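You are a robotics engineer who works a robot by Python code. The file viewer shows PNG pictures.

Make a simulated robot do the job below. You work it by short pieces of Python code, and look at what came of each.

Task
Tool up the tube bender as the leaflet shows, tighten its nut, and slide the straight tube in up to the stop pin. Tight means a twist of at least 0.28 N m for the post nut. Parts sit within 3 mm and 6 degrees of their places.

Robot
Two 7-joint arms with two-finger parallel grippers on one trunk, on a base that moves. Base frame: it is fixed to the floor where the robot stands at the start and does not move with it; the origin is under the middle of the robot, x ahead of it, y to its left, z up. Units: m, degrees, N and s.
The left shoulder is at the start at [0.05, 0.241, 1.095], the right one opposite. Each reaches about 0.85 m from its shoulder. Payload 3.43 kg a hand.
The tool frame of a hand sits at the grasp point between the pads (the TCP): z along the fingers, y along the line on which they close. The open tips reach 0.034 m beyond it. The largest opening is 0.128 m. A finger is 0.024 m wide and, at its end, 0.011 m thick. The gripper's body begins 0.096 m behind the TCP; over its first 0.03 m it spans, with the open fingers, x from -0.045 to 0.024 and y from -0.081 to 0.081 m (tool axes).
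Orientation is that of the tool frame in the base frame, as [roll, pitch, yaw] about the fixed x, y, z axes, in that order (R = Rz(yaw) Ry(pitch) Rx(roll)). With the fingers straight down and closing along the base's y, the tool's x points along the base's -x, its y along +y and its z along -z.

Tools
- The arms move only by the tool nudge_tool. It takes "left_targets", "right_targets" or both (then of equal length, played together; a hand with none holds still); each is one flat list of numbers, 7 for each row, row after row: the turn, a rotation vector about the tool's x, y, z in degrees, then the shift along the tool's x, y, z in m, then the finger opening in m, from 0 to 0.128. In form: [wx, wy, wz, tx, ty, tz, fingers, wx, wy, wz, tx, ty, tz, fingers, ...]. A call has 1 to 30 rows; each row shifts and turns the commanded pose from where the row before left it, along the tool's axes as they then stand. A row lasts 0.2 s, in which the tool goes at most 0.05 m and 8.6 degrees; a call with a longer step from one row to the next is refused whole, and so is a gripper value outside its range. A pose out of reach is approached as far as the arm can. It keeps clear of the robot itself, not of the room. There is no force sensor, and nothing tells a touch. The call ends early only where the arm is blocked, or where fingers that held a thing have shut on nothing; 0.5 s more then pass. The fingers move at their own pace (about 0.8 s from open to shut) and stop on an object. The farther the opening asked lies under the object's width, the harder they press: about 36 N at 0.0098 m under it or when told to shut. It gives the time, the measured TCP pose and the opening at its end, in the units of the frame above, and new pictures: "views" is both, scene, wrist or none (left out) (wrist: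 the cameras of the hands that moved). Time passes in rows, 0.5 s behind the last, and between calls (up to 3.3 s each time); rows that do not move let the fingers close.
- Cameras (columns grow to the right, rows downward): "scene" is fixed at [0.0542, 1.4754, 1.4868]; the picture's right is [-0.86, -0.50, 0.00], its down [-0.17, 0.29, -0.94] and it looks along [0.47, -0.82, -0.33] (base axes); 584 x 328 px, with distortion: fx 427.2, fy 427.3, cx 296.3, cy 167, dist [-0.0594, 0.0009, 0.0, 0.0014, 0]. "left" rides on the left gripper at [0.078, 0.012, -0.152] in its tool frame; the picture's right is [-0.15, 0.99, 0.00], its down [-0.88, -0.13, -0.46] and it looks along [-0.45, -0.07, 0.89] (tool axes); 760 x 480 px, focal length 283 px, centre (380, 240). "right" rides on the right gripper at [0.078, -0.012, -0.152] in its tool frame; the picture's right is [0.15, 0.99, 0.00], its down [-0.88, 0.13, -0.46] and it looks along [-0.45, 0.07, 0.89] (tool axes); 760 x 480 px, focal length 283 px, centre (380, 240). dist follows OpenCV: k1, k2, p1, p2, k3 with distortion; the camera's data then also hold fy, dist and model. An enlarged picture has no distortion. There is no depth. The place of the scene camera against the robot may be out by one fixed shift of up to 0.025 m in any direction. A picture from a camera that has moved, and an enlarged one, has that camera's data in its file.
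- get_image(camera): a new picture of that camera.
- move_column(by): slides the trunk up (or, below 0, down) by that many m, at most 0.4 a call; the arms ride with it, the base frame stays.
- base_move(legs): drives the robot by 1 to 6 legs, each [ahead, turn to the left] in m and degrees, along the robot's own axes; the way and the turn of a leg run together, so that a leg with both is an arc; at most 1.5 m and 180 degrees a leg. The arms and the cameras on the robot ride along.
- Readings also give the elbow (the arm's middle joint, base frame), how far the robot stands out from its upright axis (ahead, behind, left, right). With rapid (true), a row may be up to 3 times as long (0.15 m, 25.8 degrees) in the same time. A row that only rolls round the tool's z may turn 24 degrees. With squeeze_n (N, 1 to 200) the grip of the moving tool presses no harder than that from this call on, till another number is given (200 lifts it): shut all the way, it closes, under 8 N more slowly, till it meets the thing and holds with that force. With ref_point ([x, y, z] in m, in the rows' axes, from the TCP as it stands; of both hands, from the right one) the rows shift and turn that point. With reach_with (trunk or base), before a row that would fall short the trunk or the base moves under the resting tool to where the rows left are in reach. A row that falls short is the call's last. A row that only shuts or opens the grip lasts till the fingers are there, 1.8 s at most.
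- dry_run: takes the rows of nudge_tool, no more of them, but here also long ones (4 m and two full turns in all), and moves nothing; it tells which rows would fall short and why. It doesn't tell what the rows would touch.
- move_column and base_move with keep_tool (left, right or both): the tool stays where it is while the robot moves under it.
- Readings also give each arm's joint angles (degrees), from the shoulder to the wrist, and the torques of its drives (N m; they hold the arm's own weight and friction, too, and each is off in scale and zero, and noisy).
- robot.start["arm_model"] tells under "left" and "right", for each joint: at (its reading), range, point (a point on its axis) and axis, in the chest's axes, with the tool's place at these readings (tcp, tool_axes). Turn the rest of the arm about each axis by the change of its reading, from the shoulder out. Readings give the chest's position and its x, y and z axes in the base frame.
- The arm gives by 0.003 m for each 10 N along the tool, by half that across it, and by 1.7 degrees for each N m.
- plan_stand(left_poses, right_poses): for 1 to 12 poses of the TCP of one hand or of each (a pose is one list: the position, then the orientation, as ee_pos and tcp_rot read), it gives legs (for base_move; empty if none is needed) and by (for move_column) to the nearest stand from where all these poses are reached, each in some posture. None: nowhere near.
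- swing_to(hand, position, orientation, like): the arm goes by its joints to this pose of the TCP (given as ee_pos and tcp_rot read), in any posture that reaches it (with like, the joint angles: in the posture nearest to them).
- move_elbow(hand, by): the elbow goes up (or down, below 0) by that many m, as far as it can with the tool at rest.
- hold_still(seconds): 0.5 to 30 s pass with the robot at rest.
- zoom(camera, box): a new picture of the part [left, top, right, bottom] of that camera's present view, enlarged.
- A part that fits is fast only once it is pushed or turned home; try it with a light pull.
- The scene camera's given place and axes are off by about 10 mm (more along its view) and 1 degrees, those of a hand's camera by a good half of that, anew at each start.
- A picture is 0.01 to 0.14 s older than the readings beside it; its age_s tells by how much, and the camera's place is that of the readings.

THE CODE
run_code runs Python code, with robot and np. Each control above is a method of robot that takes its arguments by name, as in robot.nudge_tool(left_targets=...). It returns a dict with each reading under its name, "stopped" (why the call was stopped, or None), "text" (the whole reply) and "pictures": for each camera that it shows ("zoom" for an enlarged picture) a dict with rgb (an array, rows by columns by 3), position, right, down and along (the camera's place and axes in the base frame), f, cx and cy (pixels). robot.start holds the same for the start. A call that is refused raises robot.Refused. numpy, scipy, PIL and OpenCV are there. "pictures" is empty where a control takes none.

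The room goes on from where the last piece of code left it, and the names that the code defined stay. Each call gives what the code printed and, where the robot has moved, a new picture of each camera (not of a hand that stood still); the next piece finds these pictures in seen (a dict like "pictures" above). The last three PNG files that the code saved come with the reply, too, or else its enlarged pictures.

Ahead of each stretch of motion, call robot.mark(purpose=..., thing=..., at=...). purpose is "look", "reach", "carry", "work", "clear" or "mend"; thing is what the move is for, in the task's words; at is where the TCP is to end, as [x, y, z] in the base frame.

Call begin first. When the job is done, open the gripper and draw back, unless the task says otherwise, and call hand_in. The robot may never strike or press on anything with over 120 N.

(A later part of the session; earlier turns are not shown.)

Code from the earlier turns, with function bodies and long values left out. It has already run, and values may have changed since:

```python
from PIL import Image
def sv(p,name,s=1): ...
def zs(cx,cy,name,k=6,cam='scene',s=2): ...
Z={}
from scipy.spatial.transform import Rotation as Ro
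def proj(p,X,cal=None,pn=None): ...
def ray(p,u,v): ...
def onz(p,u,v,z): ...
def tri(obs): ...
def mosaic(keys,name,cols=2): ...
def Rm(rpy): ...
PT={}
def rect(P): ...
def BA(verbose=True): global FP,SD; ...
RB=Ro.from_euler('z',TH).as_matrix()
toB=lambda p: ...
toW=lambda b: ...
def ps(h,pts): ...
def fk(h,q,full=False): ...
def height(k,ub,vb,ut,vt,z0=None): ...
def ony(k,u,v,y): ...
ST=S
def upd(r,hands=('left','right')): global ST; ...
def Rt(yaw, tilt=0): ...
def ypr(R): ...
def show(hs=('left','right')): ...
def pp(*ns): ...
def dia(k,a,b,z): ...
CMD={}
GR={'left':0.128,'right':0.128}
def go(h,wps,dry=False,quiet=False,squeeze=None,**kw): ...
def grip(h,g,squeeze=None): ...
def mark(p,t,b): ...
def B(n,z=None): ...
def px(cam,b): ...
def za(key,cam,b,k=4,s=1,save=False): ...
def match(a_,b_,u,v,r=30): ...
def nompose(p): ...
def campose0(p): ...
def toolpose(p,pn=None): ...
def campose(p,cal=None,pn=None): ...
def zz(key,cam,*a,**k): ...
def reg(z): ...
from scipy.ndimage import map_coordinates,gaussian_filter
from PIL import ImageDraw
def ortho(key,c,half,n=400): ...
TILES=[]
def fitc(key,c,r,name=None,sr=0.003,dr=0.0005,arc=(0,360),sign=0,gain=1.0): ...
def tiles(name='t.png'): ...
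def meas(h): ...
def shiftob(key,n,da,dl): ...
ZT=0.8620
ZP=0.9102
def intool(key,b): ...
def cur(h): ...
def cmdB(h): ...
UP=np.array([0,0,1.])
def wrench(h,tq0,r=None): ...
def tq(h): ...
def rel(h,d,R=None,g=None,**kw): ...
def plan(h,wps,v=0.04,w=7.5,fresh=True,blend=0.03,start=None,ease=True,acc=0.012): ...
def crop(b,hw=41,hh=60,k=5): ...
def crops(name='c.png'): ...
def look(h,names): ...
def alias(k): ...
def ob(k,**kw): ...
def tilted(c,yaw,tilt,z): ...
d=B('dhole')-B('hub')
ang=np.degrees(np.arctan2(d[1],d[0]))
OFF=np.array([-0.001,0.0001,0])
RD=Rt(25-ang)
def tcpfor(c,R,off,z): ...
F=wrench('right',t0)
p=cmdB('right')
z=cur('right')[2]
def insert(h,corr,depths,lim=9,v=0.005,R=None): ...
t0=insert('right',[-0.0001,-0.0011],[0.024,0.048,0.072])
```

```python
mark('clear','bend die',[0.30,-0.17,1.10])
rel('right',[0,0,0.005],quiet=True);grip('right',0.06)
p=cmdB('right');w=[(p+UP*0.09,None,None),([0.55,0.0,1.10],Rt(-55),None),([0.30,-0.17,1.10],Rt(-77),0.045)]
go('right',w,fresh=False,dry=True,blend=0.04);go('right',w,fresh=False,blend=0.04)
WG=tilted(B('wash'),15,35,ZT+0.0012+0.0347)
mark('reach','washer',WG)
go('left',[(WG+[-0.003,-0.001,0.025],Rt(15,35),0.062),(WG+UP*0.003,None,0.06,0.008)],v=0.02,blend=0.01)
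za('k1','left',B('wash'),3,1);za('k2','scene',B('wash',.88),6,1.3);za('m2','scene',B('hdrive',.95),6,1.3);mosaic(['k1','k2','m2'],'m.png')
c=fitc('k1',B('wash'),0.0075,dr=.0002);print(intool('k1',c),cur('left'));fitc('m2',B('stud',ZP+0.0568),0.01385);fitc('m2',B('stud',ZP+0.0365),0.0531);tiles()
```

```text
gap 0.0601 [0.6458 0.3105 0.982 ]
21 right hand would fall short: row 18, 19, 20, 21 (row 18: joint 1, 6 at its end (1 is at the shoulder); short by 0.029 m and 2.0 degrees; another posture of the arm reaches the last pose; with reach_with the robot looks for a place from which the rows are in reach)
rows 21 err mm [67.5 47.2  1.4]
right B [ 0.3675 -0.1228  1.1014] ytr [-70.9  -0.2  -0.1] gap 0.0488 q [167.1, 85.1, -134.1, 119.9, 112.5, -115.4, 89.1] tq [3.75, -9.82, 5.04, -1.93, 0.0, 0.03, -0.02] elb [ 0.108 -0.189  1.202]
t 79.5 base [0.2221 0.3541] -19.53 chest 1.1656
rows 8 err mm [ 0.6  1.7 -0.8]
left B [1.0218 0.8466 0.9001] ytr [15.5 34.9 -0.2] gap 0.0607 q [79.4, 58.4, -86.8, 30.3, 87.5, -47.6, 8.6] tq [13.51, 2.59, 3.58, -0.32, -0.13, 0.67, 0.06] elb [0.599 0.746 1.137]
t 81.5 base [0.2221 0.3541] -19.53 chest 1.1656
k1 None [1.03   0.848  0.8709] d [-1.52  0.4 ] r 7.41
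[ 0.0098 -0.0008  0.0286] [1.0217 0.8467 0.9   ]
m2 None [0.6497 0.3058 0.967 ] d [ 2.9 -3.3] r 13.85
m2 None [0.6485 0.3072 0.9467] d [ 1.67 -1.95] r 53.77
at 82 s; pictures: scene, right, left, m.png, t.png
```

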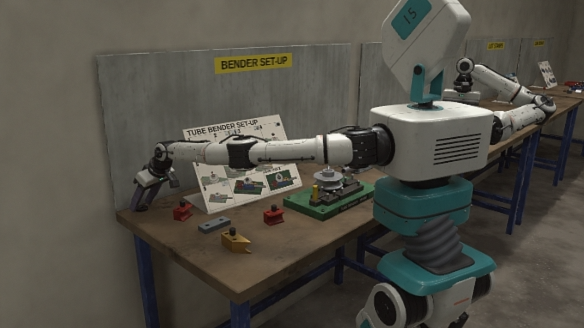

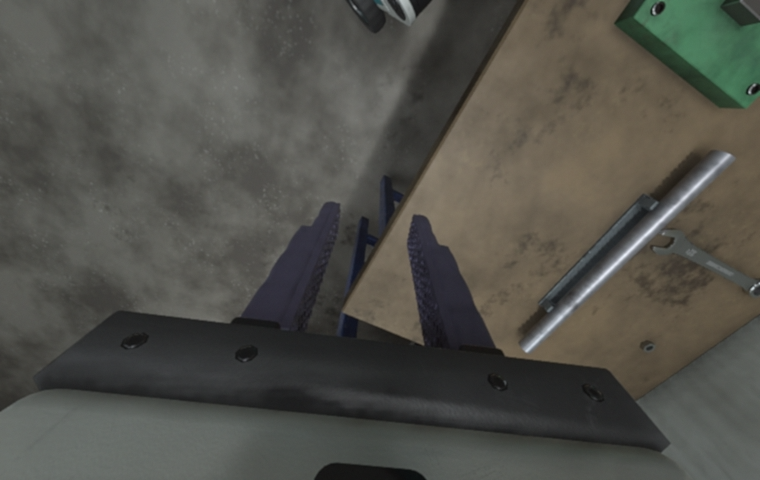

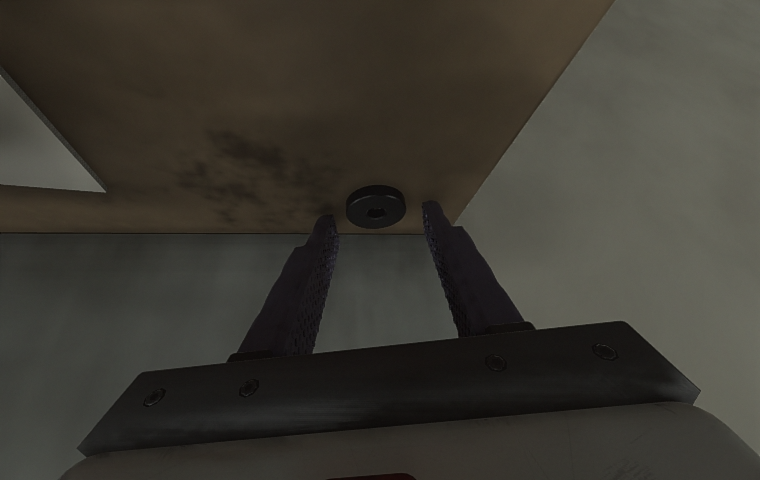

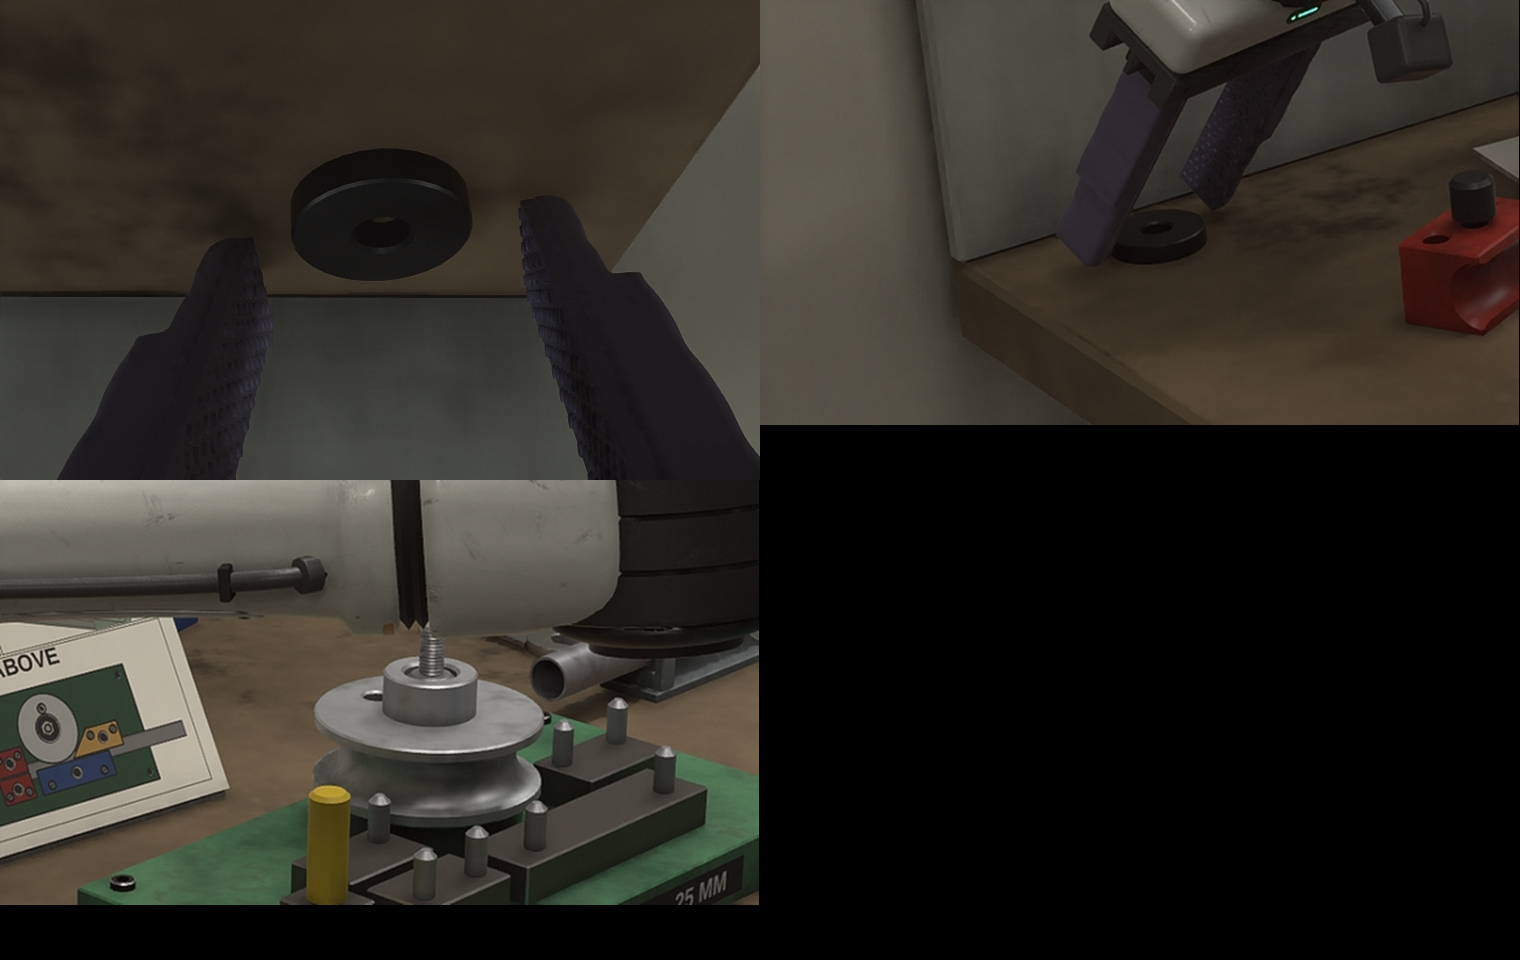

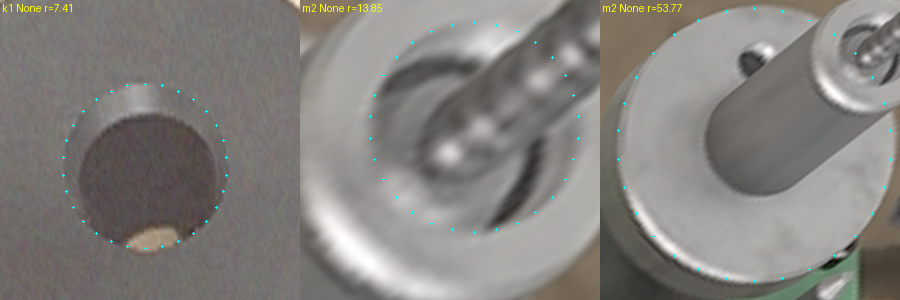

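```python
CMD.pop('right');GR['right']=0.0488
_go=go
def go(h,wps,dry=False,**kw):
    if not dry:
        rows,_=plan(h,wps,**{k:v for k,v in kw.items() if k not in('quiet','squeeze')})
        t=robot.dry_run(**{h+'_targets':[float(x) for r in rows[:30] for x in r]})['text']
        if 'every row is in reach' not in t: raise RuntimeError(t)
    return _go(h,wps,dry=dry,**kw)
rel('left',[-0.0005,-0.001,-0.0028],g=0.054,quiet=True);t0=tq('left');grip('left',0);print(wrench('left',t0))
za('k1','left',B('wash'),3,1);c=fitc('k1',B('wash'),0.0074,dr=.0002);OFF=intool('k1',c);print(OFF,cur('left'))
za('k2','scene',B('wash',.88),6,1.3)
mark('carry','washer',B('stud',1.005)+[0,0.009,0])
rel('left',[-0.012,-0.002,0.03],v=0.015,acc=0.008)
t,R=meas('left');c=toB(t+R@OFF)
za('k3','left',c,3,1);c2=fitc('k3',c,0.0074,dr=.0002);print(intool('k3',c2));za('k4','scene',c,6,1.3);mosaic(['k1','k2','k3','k4'],'m.png');TILES.clear()
for yw in (-60,-75,-90):
    RW=Rt(yw,35);q=tcpfor(B('stud'),RW,OFF,1.04)
    go('left',[([0.93,0.825,0.99],None,None),([0.74,0.72,1.06],Rt(-15,35),None),(q+UP*0.03,RW,None),(q-UP*0.04,RW,None)],fresh=False,dry=True,blend=0.05)
```

```text
gap 0.0403 [1.0203 0.8445 0.8978]
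[-0.8  0.1  0.4]
k1 None [1.0316 0.8482 0.8709] d [0.13 0.6 ] r 7.51
[0.0065 0.0001 0.0286] [1.021  0.8453 0.8981]
rows 5 err mm [-0.4  1.7 -0.8]
left B [1.0083 0.8435 0.9273] ytr [15.4 34.9 -0.2] gap 0.0403 q [82.7, 64.6, -87.6, 41.9, 82.4, -50.9, 15.4] tq [12.99, 1.74, 4.38, -0.5, -0.18, 0.68, -0.06] elb [0.583 0.771 1.147]
t 84.7 base [0.2221 0.3541] -19.53 chest 1.1656
k3 None [1.0193 0.8463 0.9001] d [ 0.33 -0.13] r 7.47
[0.0066 0.0002 0.0284]
24 every row is in reach
24 every row is in reach
24 every row is in reach
at 85 s; pictures: scene, left, m.png
```

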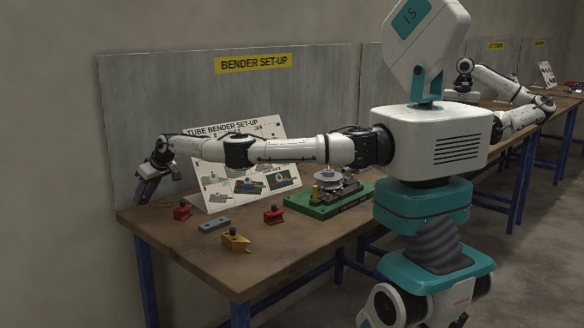

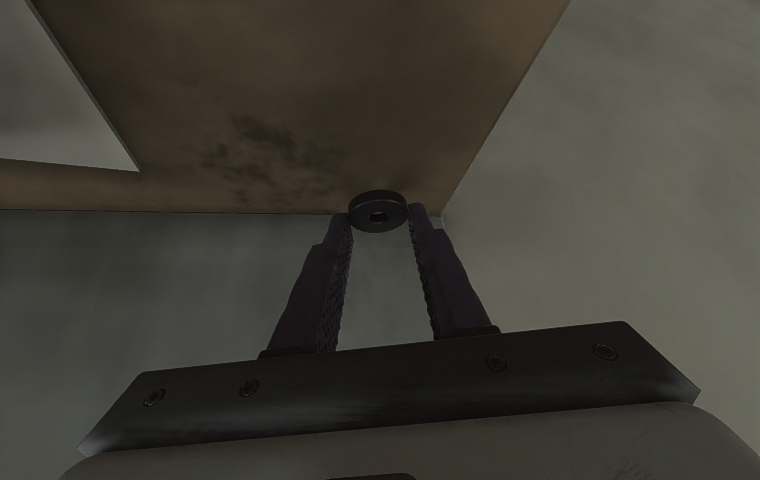

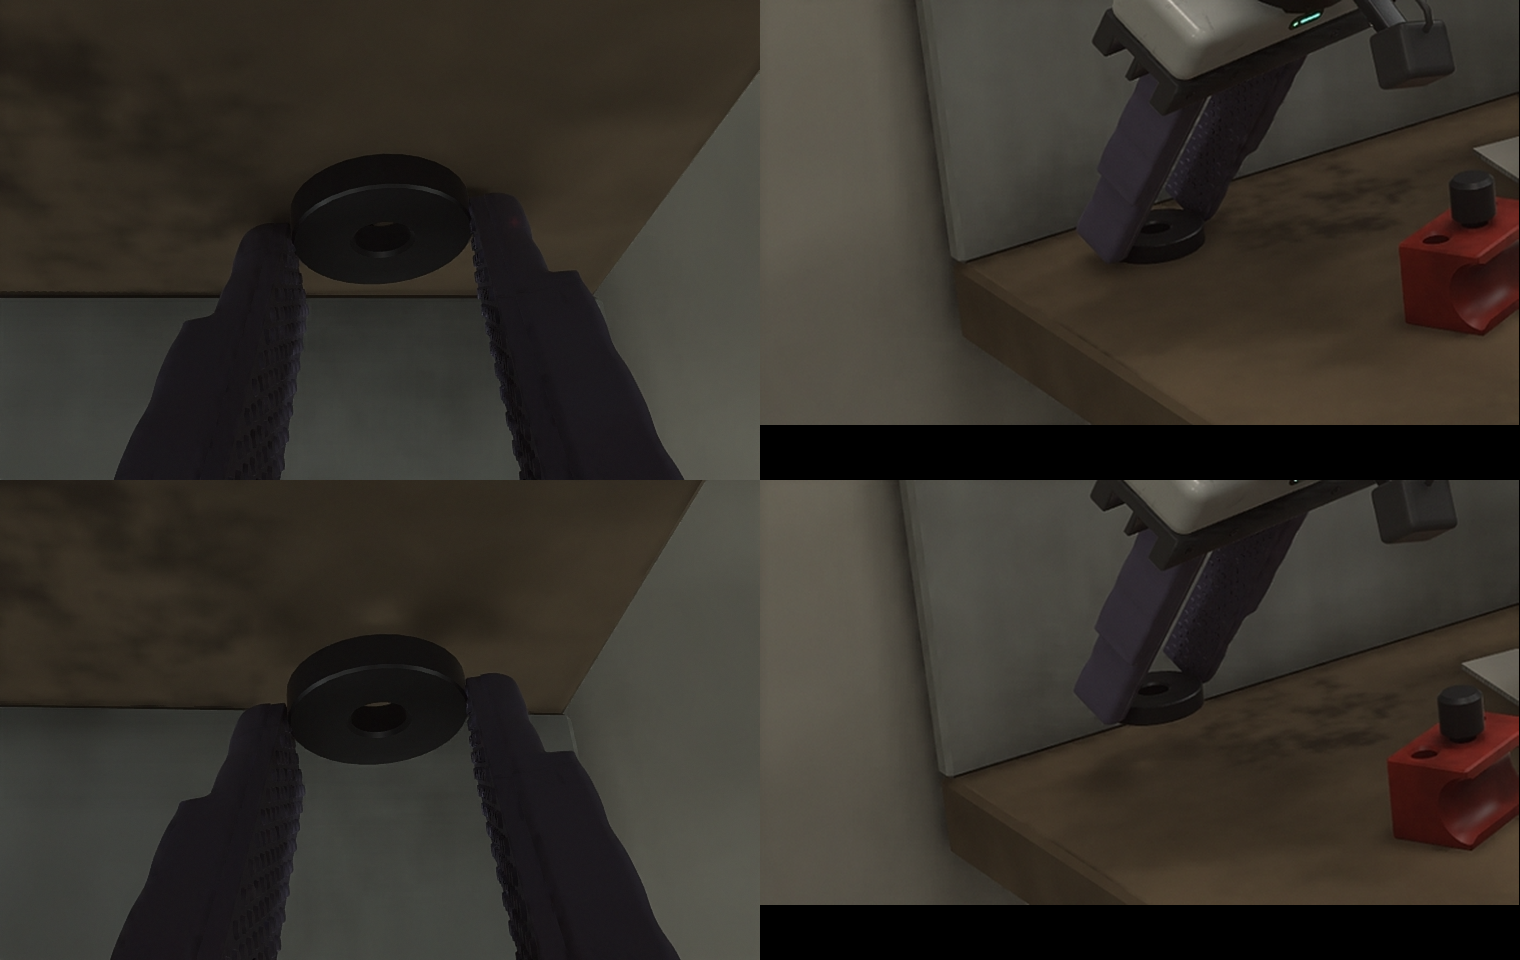

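```python
RW=Rt(-85,35);q=tcpfor(B('stud'),RW,OFF,1.035)
go('left',[([0.93,0.825,0.99],None,None),([0.74,0.72,1.06],Rt(-15,35),None),(q+UP*0.03,RW,None),(q,RW,None,0.01)],fresh=False,blend=0.05,acc=0.009)
za('k1','left',B('stud'),2.5,2,True);za('k2','scene',B('stud',.98),6,2,True)
```

```text
rows 26 err mm [3.1 0.1 1.1]
left B [0.6489 0.3202 1.0361] ytr [-84.6  35.1  -0. ] gap 0.0403 q [97.0, 59.7, -84.5, 125.7, 98.8, -62.2, 1.6] tq [11.59, -0.61, 6.02, -0.88, -0.17, 0.76, 0.06] elb [0.597 0.749 1.187]
t 90.3 base [0.2221 0.3541] -19.53 chest 1.1663
at 90 s; pictures: scene, left, k1.png, k2.png
```

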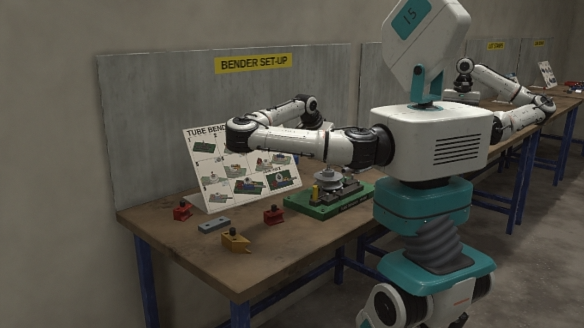

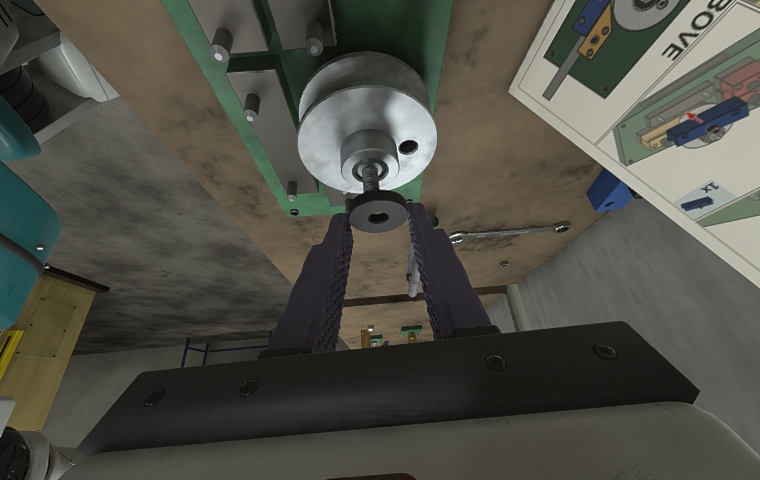

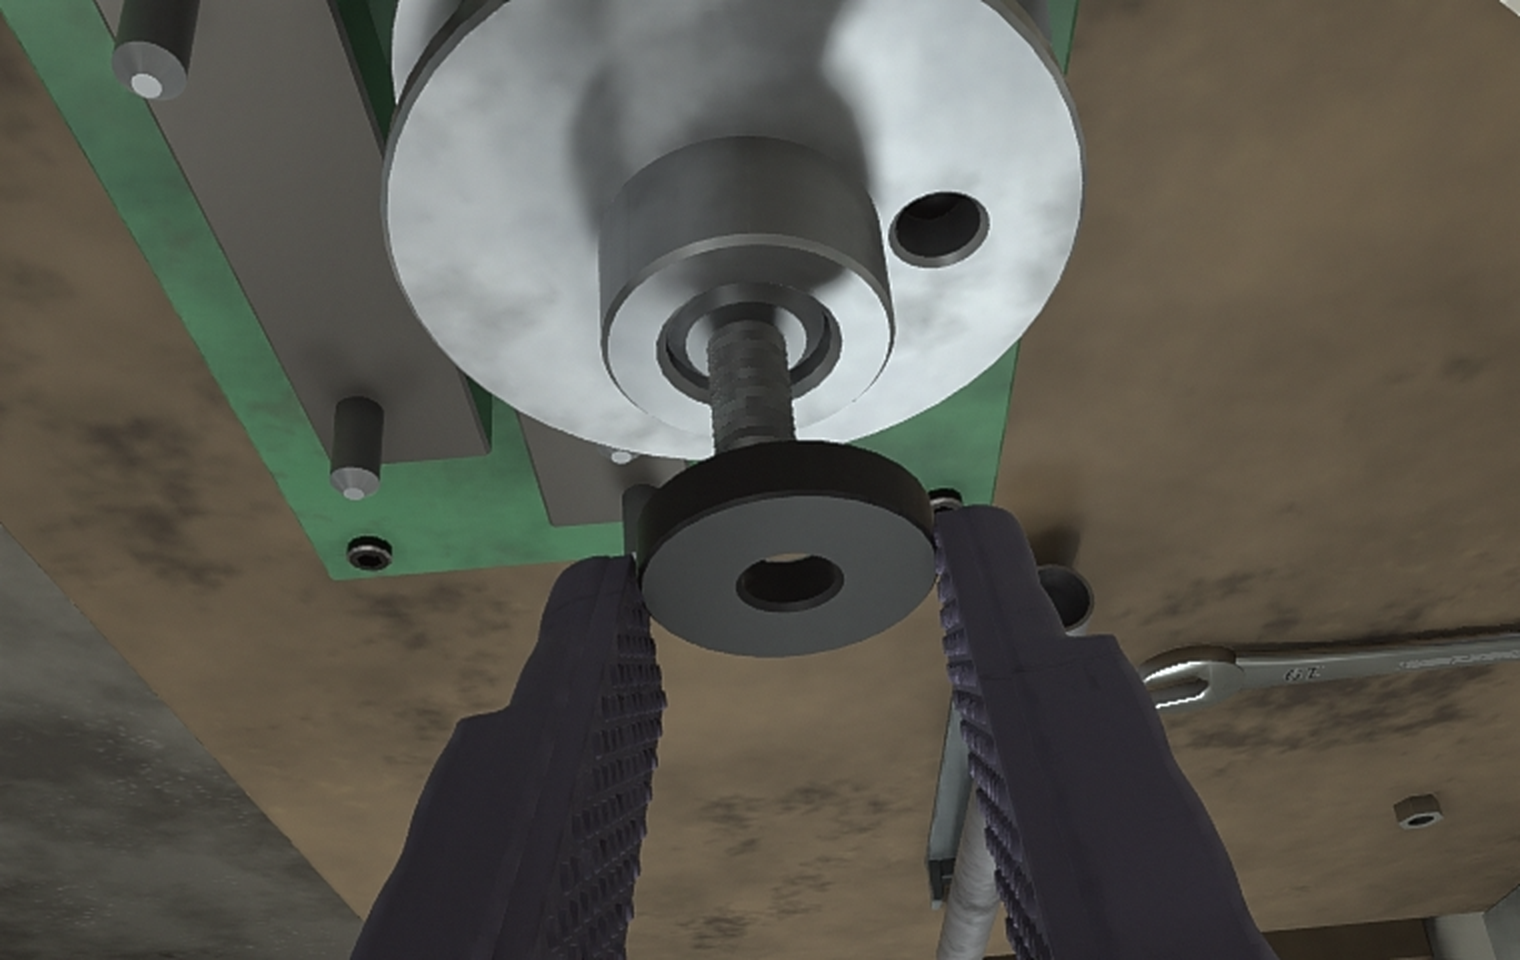

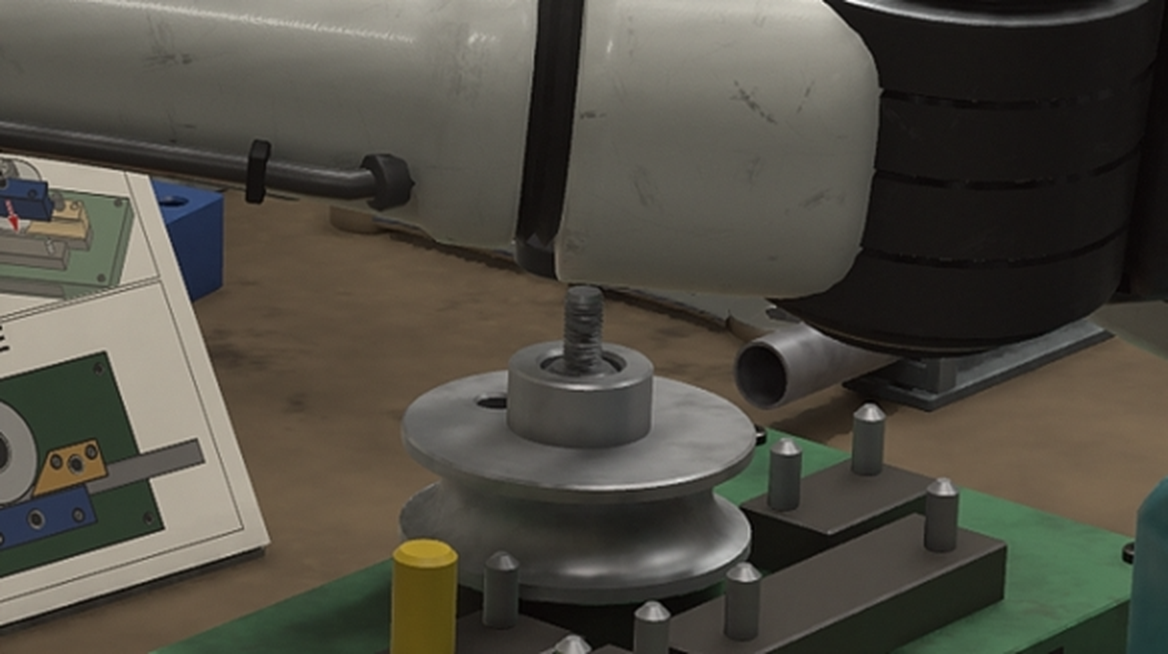

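```python
look('left',['bR','bL','fR','kR']);
fitc('k1',B('stud',ZP+0.0568),0.01385,'hub2',dr=.0002);fitc('k1',B('hdrive',ZP+0.0365),0.0078,dr=.0002);ob('k2',hub2=(582,361),stud=(585,292))
ob('k1',nut=(1421,819));ob('d',nut=(980,298))
BA();pp('stud','hub2','hstop','nut');t,R=meas('left');c=toB(t+R@OFF);print(cur('left'),ypr(R),c)
za('k3','left',c,5);c2=fitc('k3',c,0.0074,dr=.0002);c3=fitc('k3',c,0.0205,dr=.0004);tiles()
zz('k5','left',610,195,5,1,False);zz('k6','right',648,346,6,1,False);zz('k7','right',690,180,4,1,False);zz('k8','right',555,320,4,1,False);mosaic(['k5','k6','k7','k8'],'m.png')
```

```text
L43_bR bR [0.5641 0.2353 0.9325] d [0.13 1.28] r 2.03
L43_bL bL [0.5639 0.3351 0.9325] d [0.   1.08] r 2.03
L43_fR fR [0.5638 0.378  0.9325] d [0.   0.92] r 2.01
L43_kR kR [0.6195 0.3781 0.9325] d [-0.28  1.  ] r 2.01
k1 hub2 [0.647  0.3088 0.967 ] d [ 0.2  -0.32] r 13.92
k1 None [0.6783 0.3095 0.9467] d [0.07 0.6 ] r 7.89
cost 45.8 n 257 FP [-0.0002  0.0009  0.0002]
scene [ 0.57 -0.41 -0.87] [-3.9 13.8 -5.2] sd [0.04 0.04 0.04] [1.1 1.1 1. ]
left [-0.35  0.54 -0.1 ] [-1.8 -5.   1.2] sd [0.06 0.04 0.04] [0.2 0.4 0.5]
right [ 0.77 -0.15 -0.5 ] [ 4.6 -1.4  1.5] sd [0.07 0.06 0.05] [0.3 0.4 0.6]
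[('g2@R2', 'r1k', array([1.1, 4.5])), ('fl1', 'fing', array([ 2. , -5.8]))]
stud [0.6469 0.3091 0.9906] [0.3 0.3 0.6]
hub2 [0.6472 0.3093 0.968 ] [0.4 0.9 0.9]
hstop [0.5918 0.4449 0.9097] [0.3 0.4 0.6]
nut [ 0.9653 -0.1865  0.8681] [2.7 6.6 2.3]
[0.6487 0.3197 1.0362] [-84.7086  35.1114  -0.0415] [0.6497 0.3086 1.0091]
k3 None [0.6499 0.3088 1.0091] d [0.13 0.2 ] r 7.42
k3 None [0.6499 0.3088 1.0091] d [0.2 0.2] r 20.1
at 90 s; pictures: t.png, m.png
```

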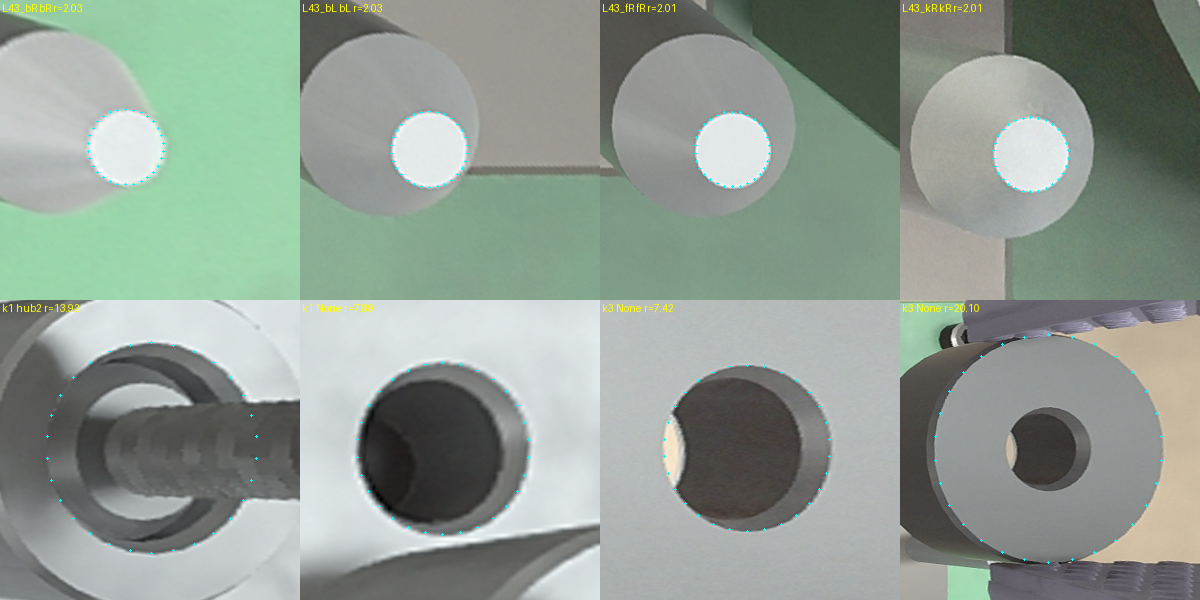

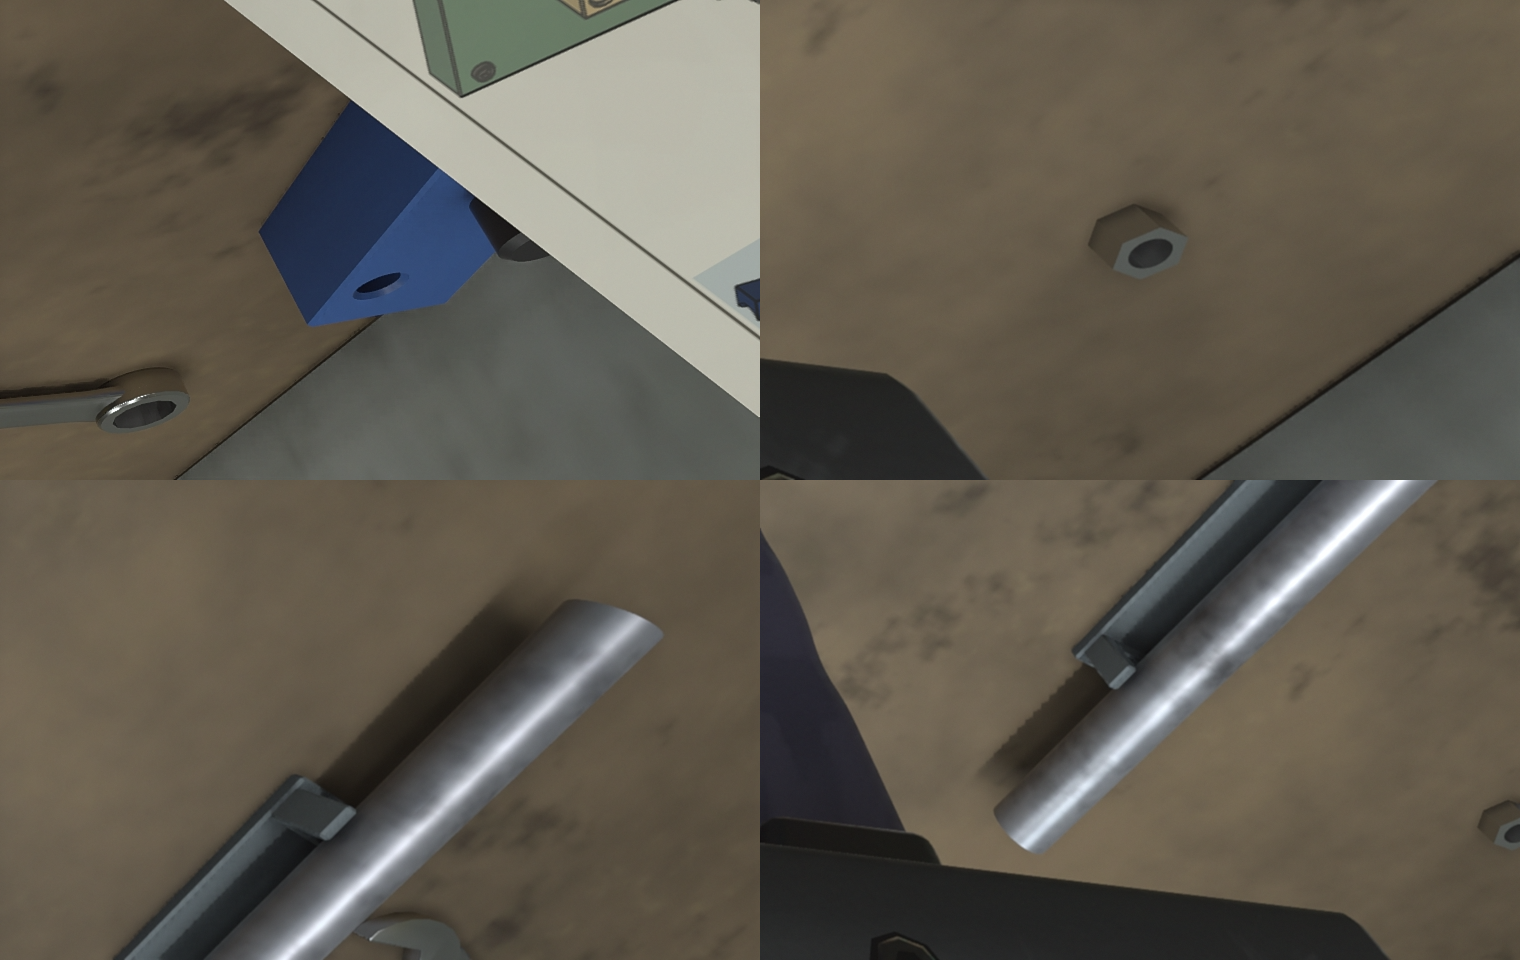

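```python
t0=insert('left',[-0.003,0.0003],[0.015,0.034],lim=6,v=0.004)
t,R=meas('left');c=toB(t+R@OFF);za('k3','left',c,3);za('k4','scene',B('stud',.98),6,1.3);mosaic(['k3','k4'],'m.png')
```

```text
0.015 [0.645  0.3185 1.0271] lag 7.1 [  0.6  -1.3 -11.2] 0.0406
RESISTS
at 92 s; pictures: scene, left, m.png
```

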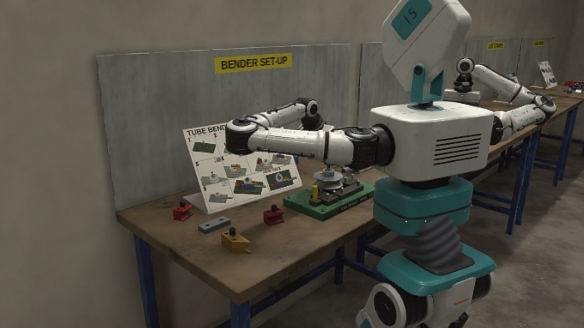

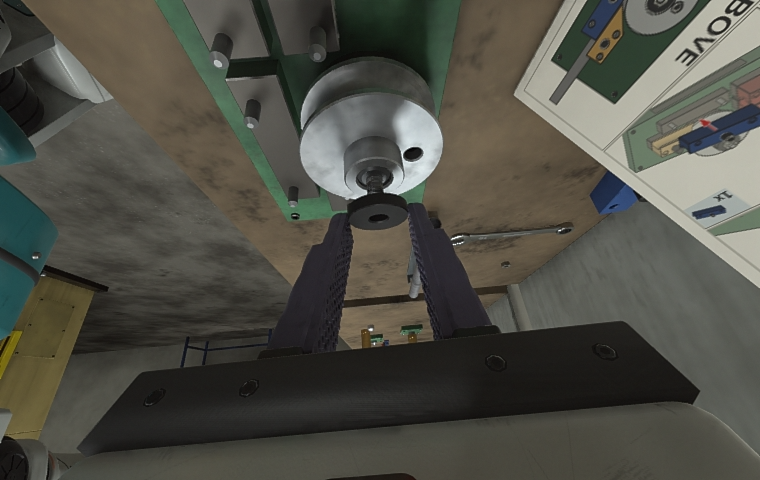

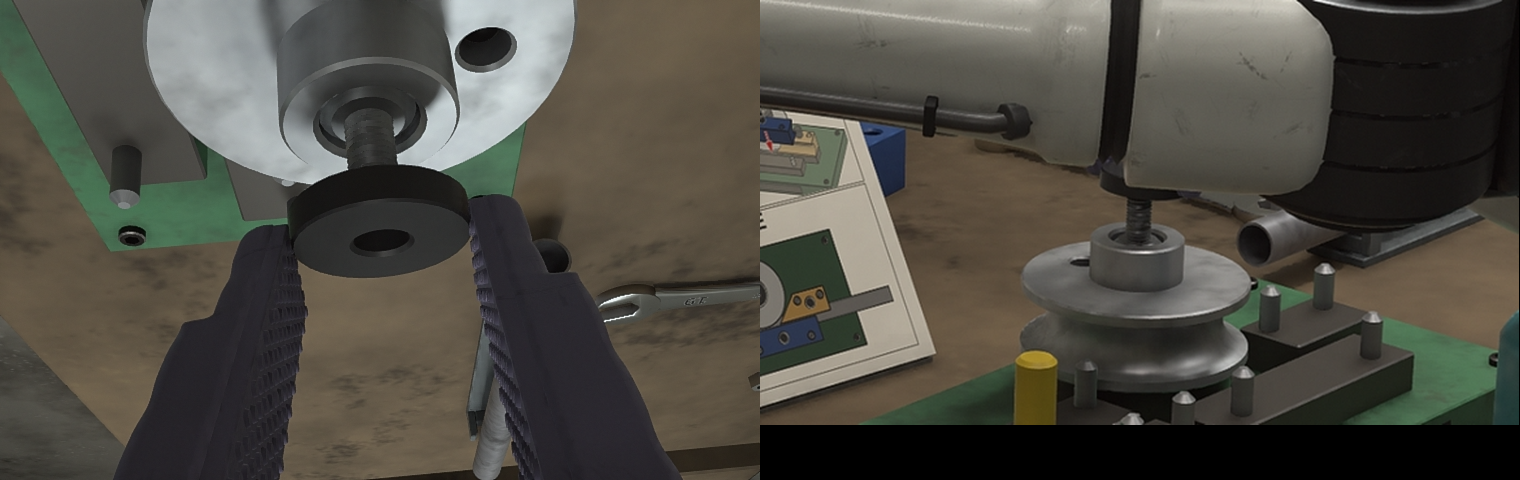

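```python
look('left',['bR','bL','fR','kR']);fitc('k3',B('hub2'),0.01385,'hub2',dr=.0002);TILES.clear();BA(False);pp('stud','hub2');print(cur('left'),ypr(meas('left')[1]))
from scipy.optimize import minimize
def circ3(c,r,tilt,az,n=90,dz=0):
    Rr=Ro.from_euler('ZY',[az,tilt],degrees=True).as_matrix();th=np.linspace(0,2*np.pi,n,endpoint=False)
    return (np.array(c)+np.stack([r*np.cos(th),r*np.sin(th),0*th+dz],1)@Rr.T)@RB.T
def gradim(k):
    I=gaussian_filter(np.sqrt(Z[k]['rgb'].astype(float)),(1.5,1.5,0)).sum(2);gy,gx=np.gradient(I);return np.sqrt(np.hypot(gx,gy))
def fitwasher(k,c,tilt0,az):
    G=gradim(k);best=None
    def f(x):
        uv=np.vstack([proj(Z[k],circ3(c+x[:3]/1000,r,x[3],az)) for r in (0.0201,0.00742)])/Z[k]['s']-0.5;return -map_coordinates(G,[uv[:,1],uv[:,0]],order=1).mean()
    for t in (tilt0-3,tilt0,tilt0+3):
        for dz in (-0.5,0,0.5):
            s=minimize(f,[0,0,dz,t],method='Nelder-Mead',options=dict(initial_simplex=np.array([0,0,dz,t])+np.vstack([np.zeros(4),np.diag([.3,.5,.3,1.5])]),xatol=1e-3,fatol=1e-6))
            if best is None or s.fun<best.fun: best=s
    return c+best.x[:3]/1000,best.x[3]
def overlay(k,Xs,box=None,m=1):
    p=Z[k];im=Image.fromarray((255*(p['rgb']/255.)**0.6).astype(np.uint8));f=p['s']*m;im=im.resize((int(im.width*f),int(im.height*f)),Image.LANCZOS);d=ImageDraw.Draw(im)
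    for X,col in zip(Xs,[(0,255,255),(255,0,255),(255,255,0),(0,255,0)]*5):
        for u,v in proj(p,X)*m: d.ellipse([u-1.5,v-1.5,u+.5,v+.5],fill=col)
    return im if box is None else im.crop([int(b*m) for b in box])
def hcat(ims,name):
    M=Image.new('RGB',(sum(i.width for i in ims),max(i.height for i in ims)));x=0
    for i in ims: M.paste(i,(x,0));x+=i.width
    M.save(name)
t,R=meas('left');c=toB(t+R@OFF);za('k3b','left',c,5);cw,tw=fitwasher('k3b',c,7,-85);print(c,cw,tw,toB(circ3(cw,0,tw,-85,1,-0.0085)))
Xs=[circ3(cw,.0201,tw,-85,30),circ3(cw,.0209,tw,-85,30,-.008),circ3(B('stud'),.005,0,0,16),circ3(cw,.0074,tw,-85,16,-.0085)]
hcat([overlay('k3b',Xs),overlay('k4',Xs,[310,140,460,260],4)],'m.png')
```

```text
L44_bR bR [0.563  0.2329 0.9319] d [-1.08 -1.2 ] r 2.03
L44_bL bL [0.5631 0.3333 0.9319] d [-0.87 -0.8 ] r 2.03
L44_fR fR [0.5631 0.3764 0.9319] d [-0.8  -0.72] r 2.03
L44_kR kR [0.6192 0.3764 0.9319] d [-0.67 -0.8 ] r 2.03
k3 hub2 [0.6466 0.3083 0.968 ] d [-0.6  -0.92] r 13.89
stud [0.6468 0.3092 0.9909] [0.3 0.3 0.6]
hub2 [0.6471 0.3093 0.9683] [0.3 0.9 0.8]
[0.6457 0.3184 1.0272] [-84.9346  35.5886   0.1401]
[0.6469 0.3071 1.0002] [0.6471 0.3065 1.0002] 6.898500909284264 [[0.647  0.3075 0.9917]]
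at 92 s; pictures: m.png
```

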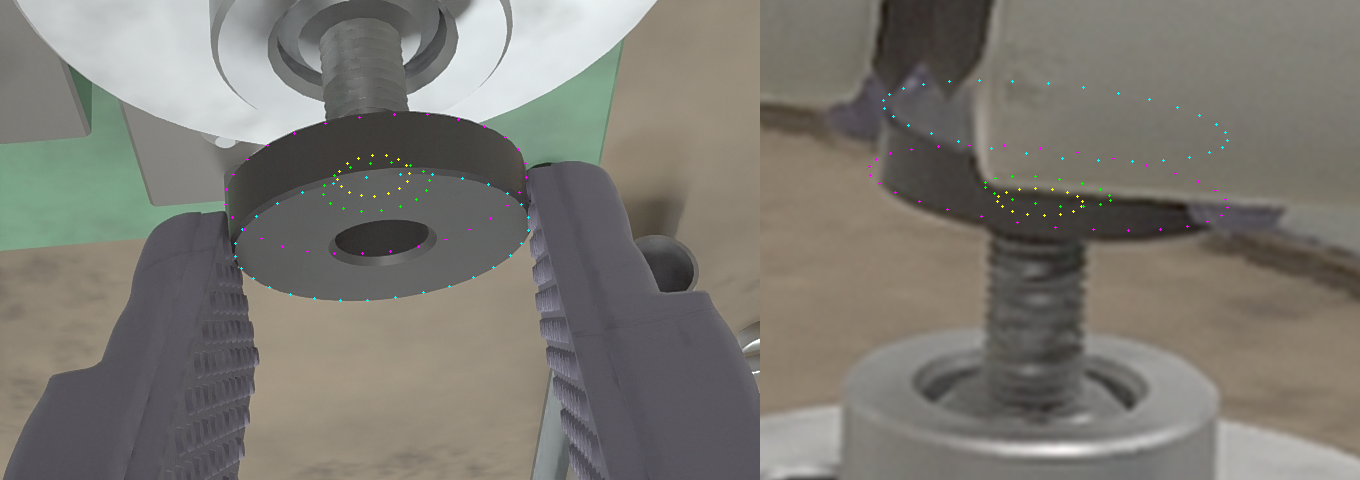

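```python
OFF=R.T@(toW([0.6472,0.3053,0.9994])-t);print(OFF)
mark('mend','washer',B('stud',1.003)+[0,0.015,0])
RW=Rt(-85,42.4);q=B('stud',1.003)-toB(RW@OFF)-np.array([0.003,-0.0003,0.0011])
p=cmdB('left');go('left',[(p+UP*0.009,None,None),(q,RW,None)],fresh=False,v=0.004,w=3,blend=0.001)
look('left',['bR','bL','fR']);za('k3','left',B('hub2'),4);fitc('k3',B('hub2'),0.01385,'hub2',dr=.0002);TILES.clear();BA(False);pp('stud','hub2');print(cur('left'),ypr(meas('left')[1]))
t,R=meas('left');c=toB(t+R@OFF);za('k3b','left',c,5);za('k4','scene',B('stud',.98),6,1.3);cw,tw=fitwasher('k3b',c,0,-85);print(c,cw,tw)
Xs=[circ3(c,.0202,tw,-85,30),circ3(c,.0209,tw,-85,30,-.008),circ3(B('stud'),.005,0,0,16),circ3(c,.0074,tw,-85,16,-.0085)]
hcat([overlay('k3b',Xs),overlay('k4',Xs,[310,140,460,260],4)],'m.png')
```

```text
[0.0055 0.0002 0.0303]
rows 8 err mm [ 3.3 -0.2 -0.8]
left B [0.6454 0.3256 1.0272] ytr [-84.9  42.6   0.2] gap 0.0402 q [91.7, 66.5, -84.0, 129.7, 96.8, -53.0, -2.3] tq [9.58, 0.07, 5.8, -0.97, -0.05, 0.98, -0.01] elb [0.576 0.777 1.171]
t 93.4 base [0.2221 0.3541] -19.53 chest 1.1653
L45_bR bR [0.5631 0.2339 0.9322] d [-0.8 -0.2] r 2.05
L45_bL bL [0.5632 0.3345 0.9322] d [-0.6   0.28] r 2.03
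L45_fR fR [0.5632 0.3775 0.9322] d [-0.6   0.28] r 2.03
k3 hub2 [0.6466 0.3096 0.9683] d [-0.47  0.28] r 13.89
stud [0.6467 0.3092 0.9908] [0.3 0.3 0.5]
hub2 [0.647  0.3093 0.9681] [0.3 0.9 0.8]
[0.6459 0.3254 1.028 ] [-84.9551  42.5105   0.1854]
[0.6476 0.3091 1.0019] [0.6476 0.3104 1.0025] 1.1441844666510512
at 93 s; pictures: scene, left, m.png
```

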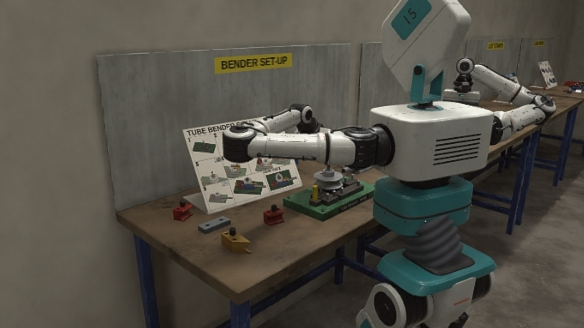

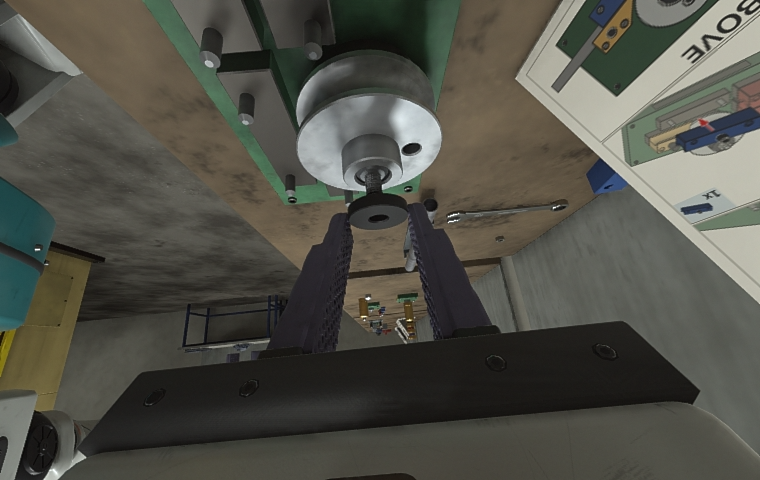

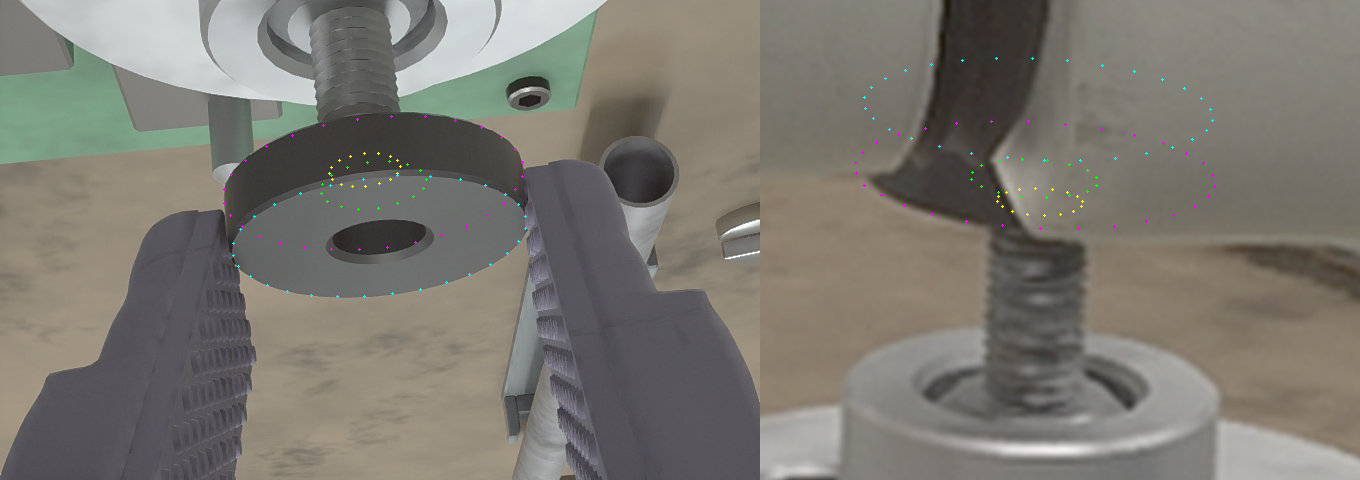

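```python
t0=tq('left');p=cmdB('left')+[-0.0009,0.0001,0]
go('left',[(p-UP*0.0005,None,None),(p-UP*0.006,None,None)],fresh=False,v=0.002,blend=0.0003,quiet=True);F=wrench('left',t0);print(cur('left'),F)
t,R=meas('left');c=toB(t+R@OFF);za('k3','left',c,4);za('k4','scene',B('stud',.98),6,1.3);mosaic(['k3','k4'],'m.png')
```

```text
[0.6461 0.3253 1.0225] [ 0.4 -0.9 -0.5]
at 94 s; pictures: scene, left, m.png
```

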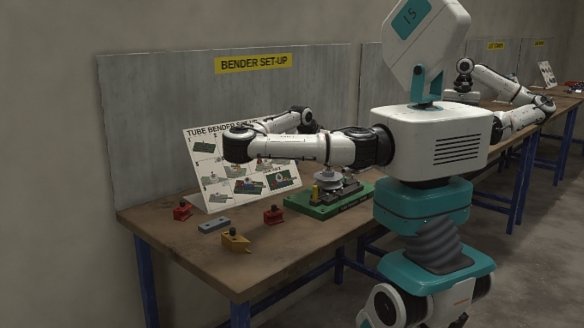

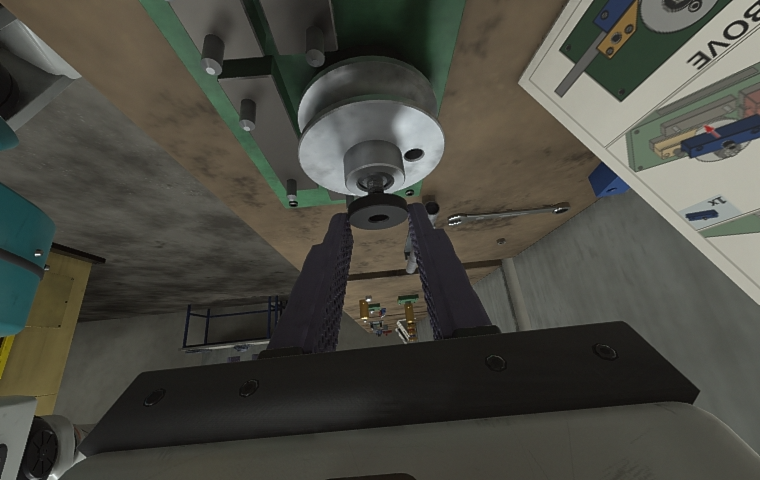

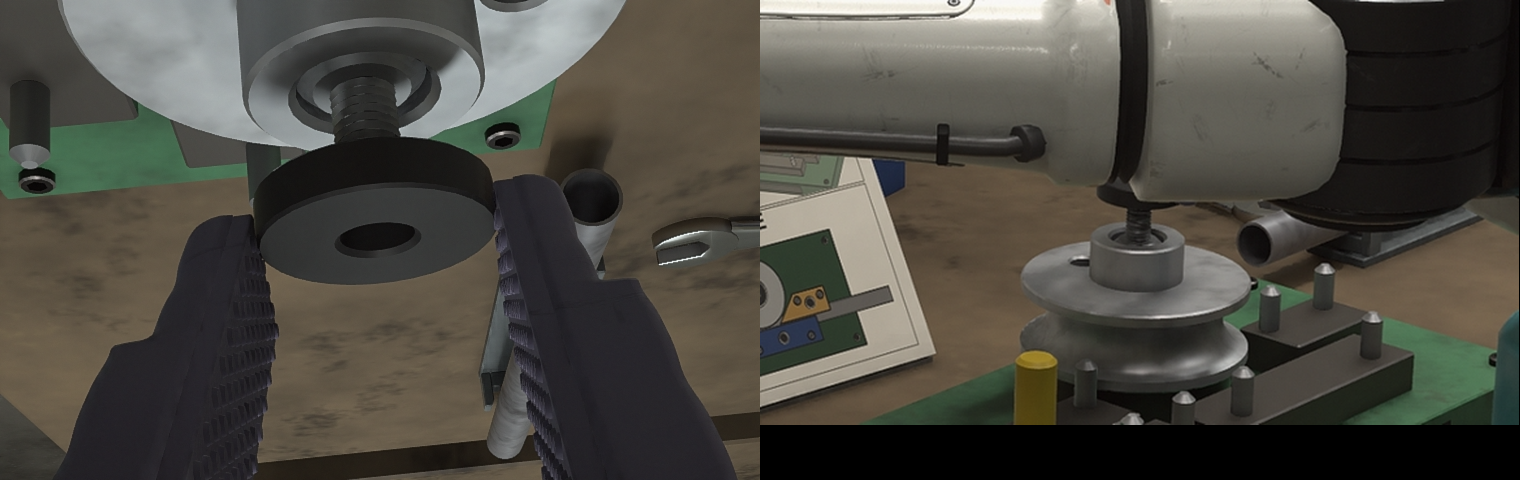

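```python
mark('carry','washer',[0.646,0.3253,1.003])
rel('left',[0,0,-0.008],v=0.003,quiet=True);F=wrench('left',t0);print(cur('left'),F)
if F[2]>-5:
    rel('left',[0,0,-0.0135],v=0.004,quiet=True);F=wrench('left',t0);print(cur('left'),F)
t,R=meas('left');c=toB(t+R@OFF);za('k3','left',c,4);za('k4','scene',B('stud',.98),6,1.3);mosaic(['k3','k4'],'m.png')
ob('k6',nut=(391,253));ob('k5',blh=(381,286),blc=(310,325));ob('d',blh=(135,396),blc=(218,385));BA(False);pp('nut','blh','blc')
print([toB(onz('k5',u,v,.8975)) for u,v in [(310,325),(381,286),(445,302),(436,174)]])
print([toB(onz('k6',u,v,PT['nut'][2])) for u,v in [(354,268),(367,240),(403,226),(428,238),(415,266),(380,279)]])
```

```text
[0.6447 0.325  1.0139] [-1.2 -0.3  0.3]
[0.6443 0.326  1.0028] [-2.6  0.6 -4. ]
nut [ 0.9622 -0.1821  0.87  ] [1.  1.4 0.9]
blh [1.0035 0.1145 0.8973] [4.8 7.7 3.3]
blc [0.9913 0.0979 0.8993] [5.  8.6 3.5]
[array([0.9945, 0.0949, 0.8975]), array([1.0028, 0.1149, 0.8975]), array([1.0321, 0.1021, 0.8975]), array([0.9781, 0.17  , 0.8975])]
[array([ 0.9577, -0.1917,  0.87  ]), array([ 0.9514, -0.1817,  0.87  ]), array([ 0.9562, -0.1726,  0.87  ]), array([ 0.967 , -0.1724,  0.87  ]), array([ 0.9734, -0.1824,  0.87  ]), array([ 0.9686, -0.1912,  0.87  ])]
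at 96 s; pictures: scene, left, m.png
```

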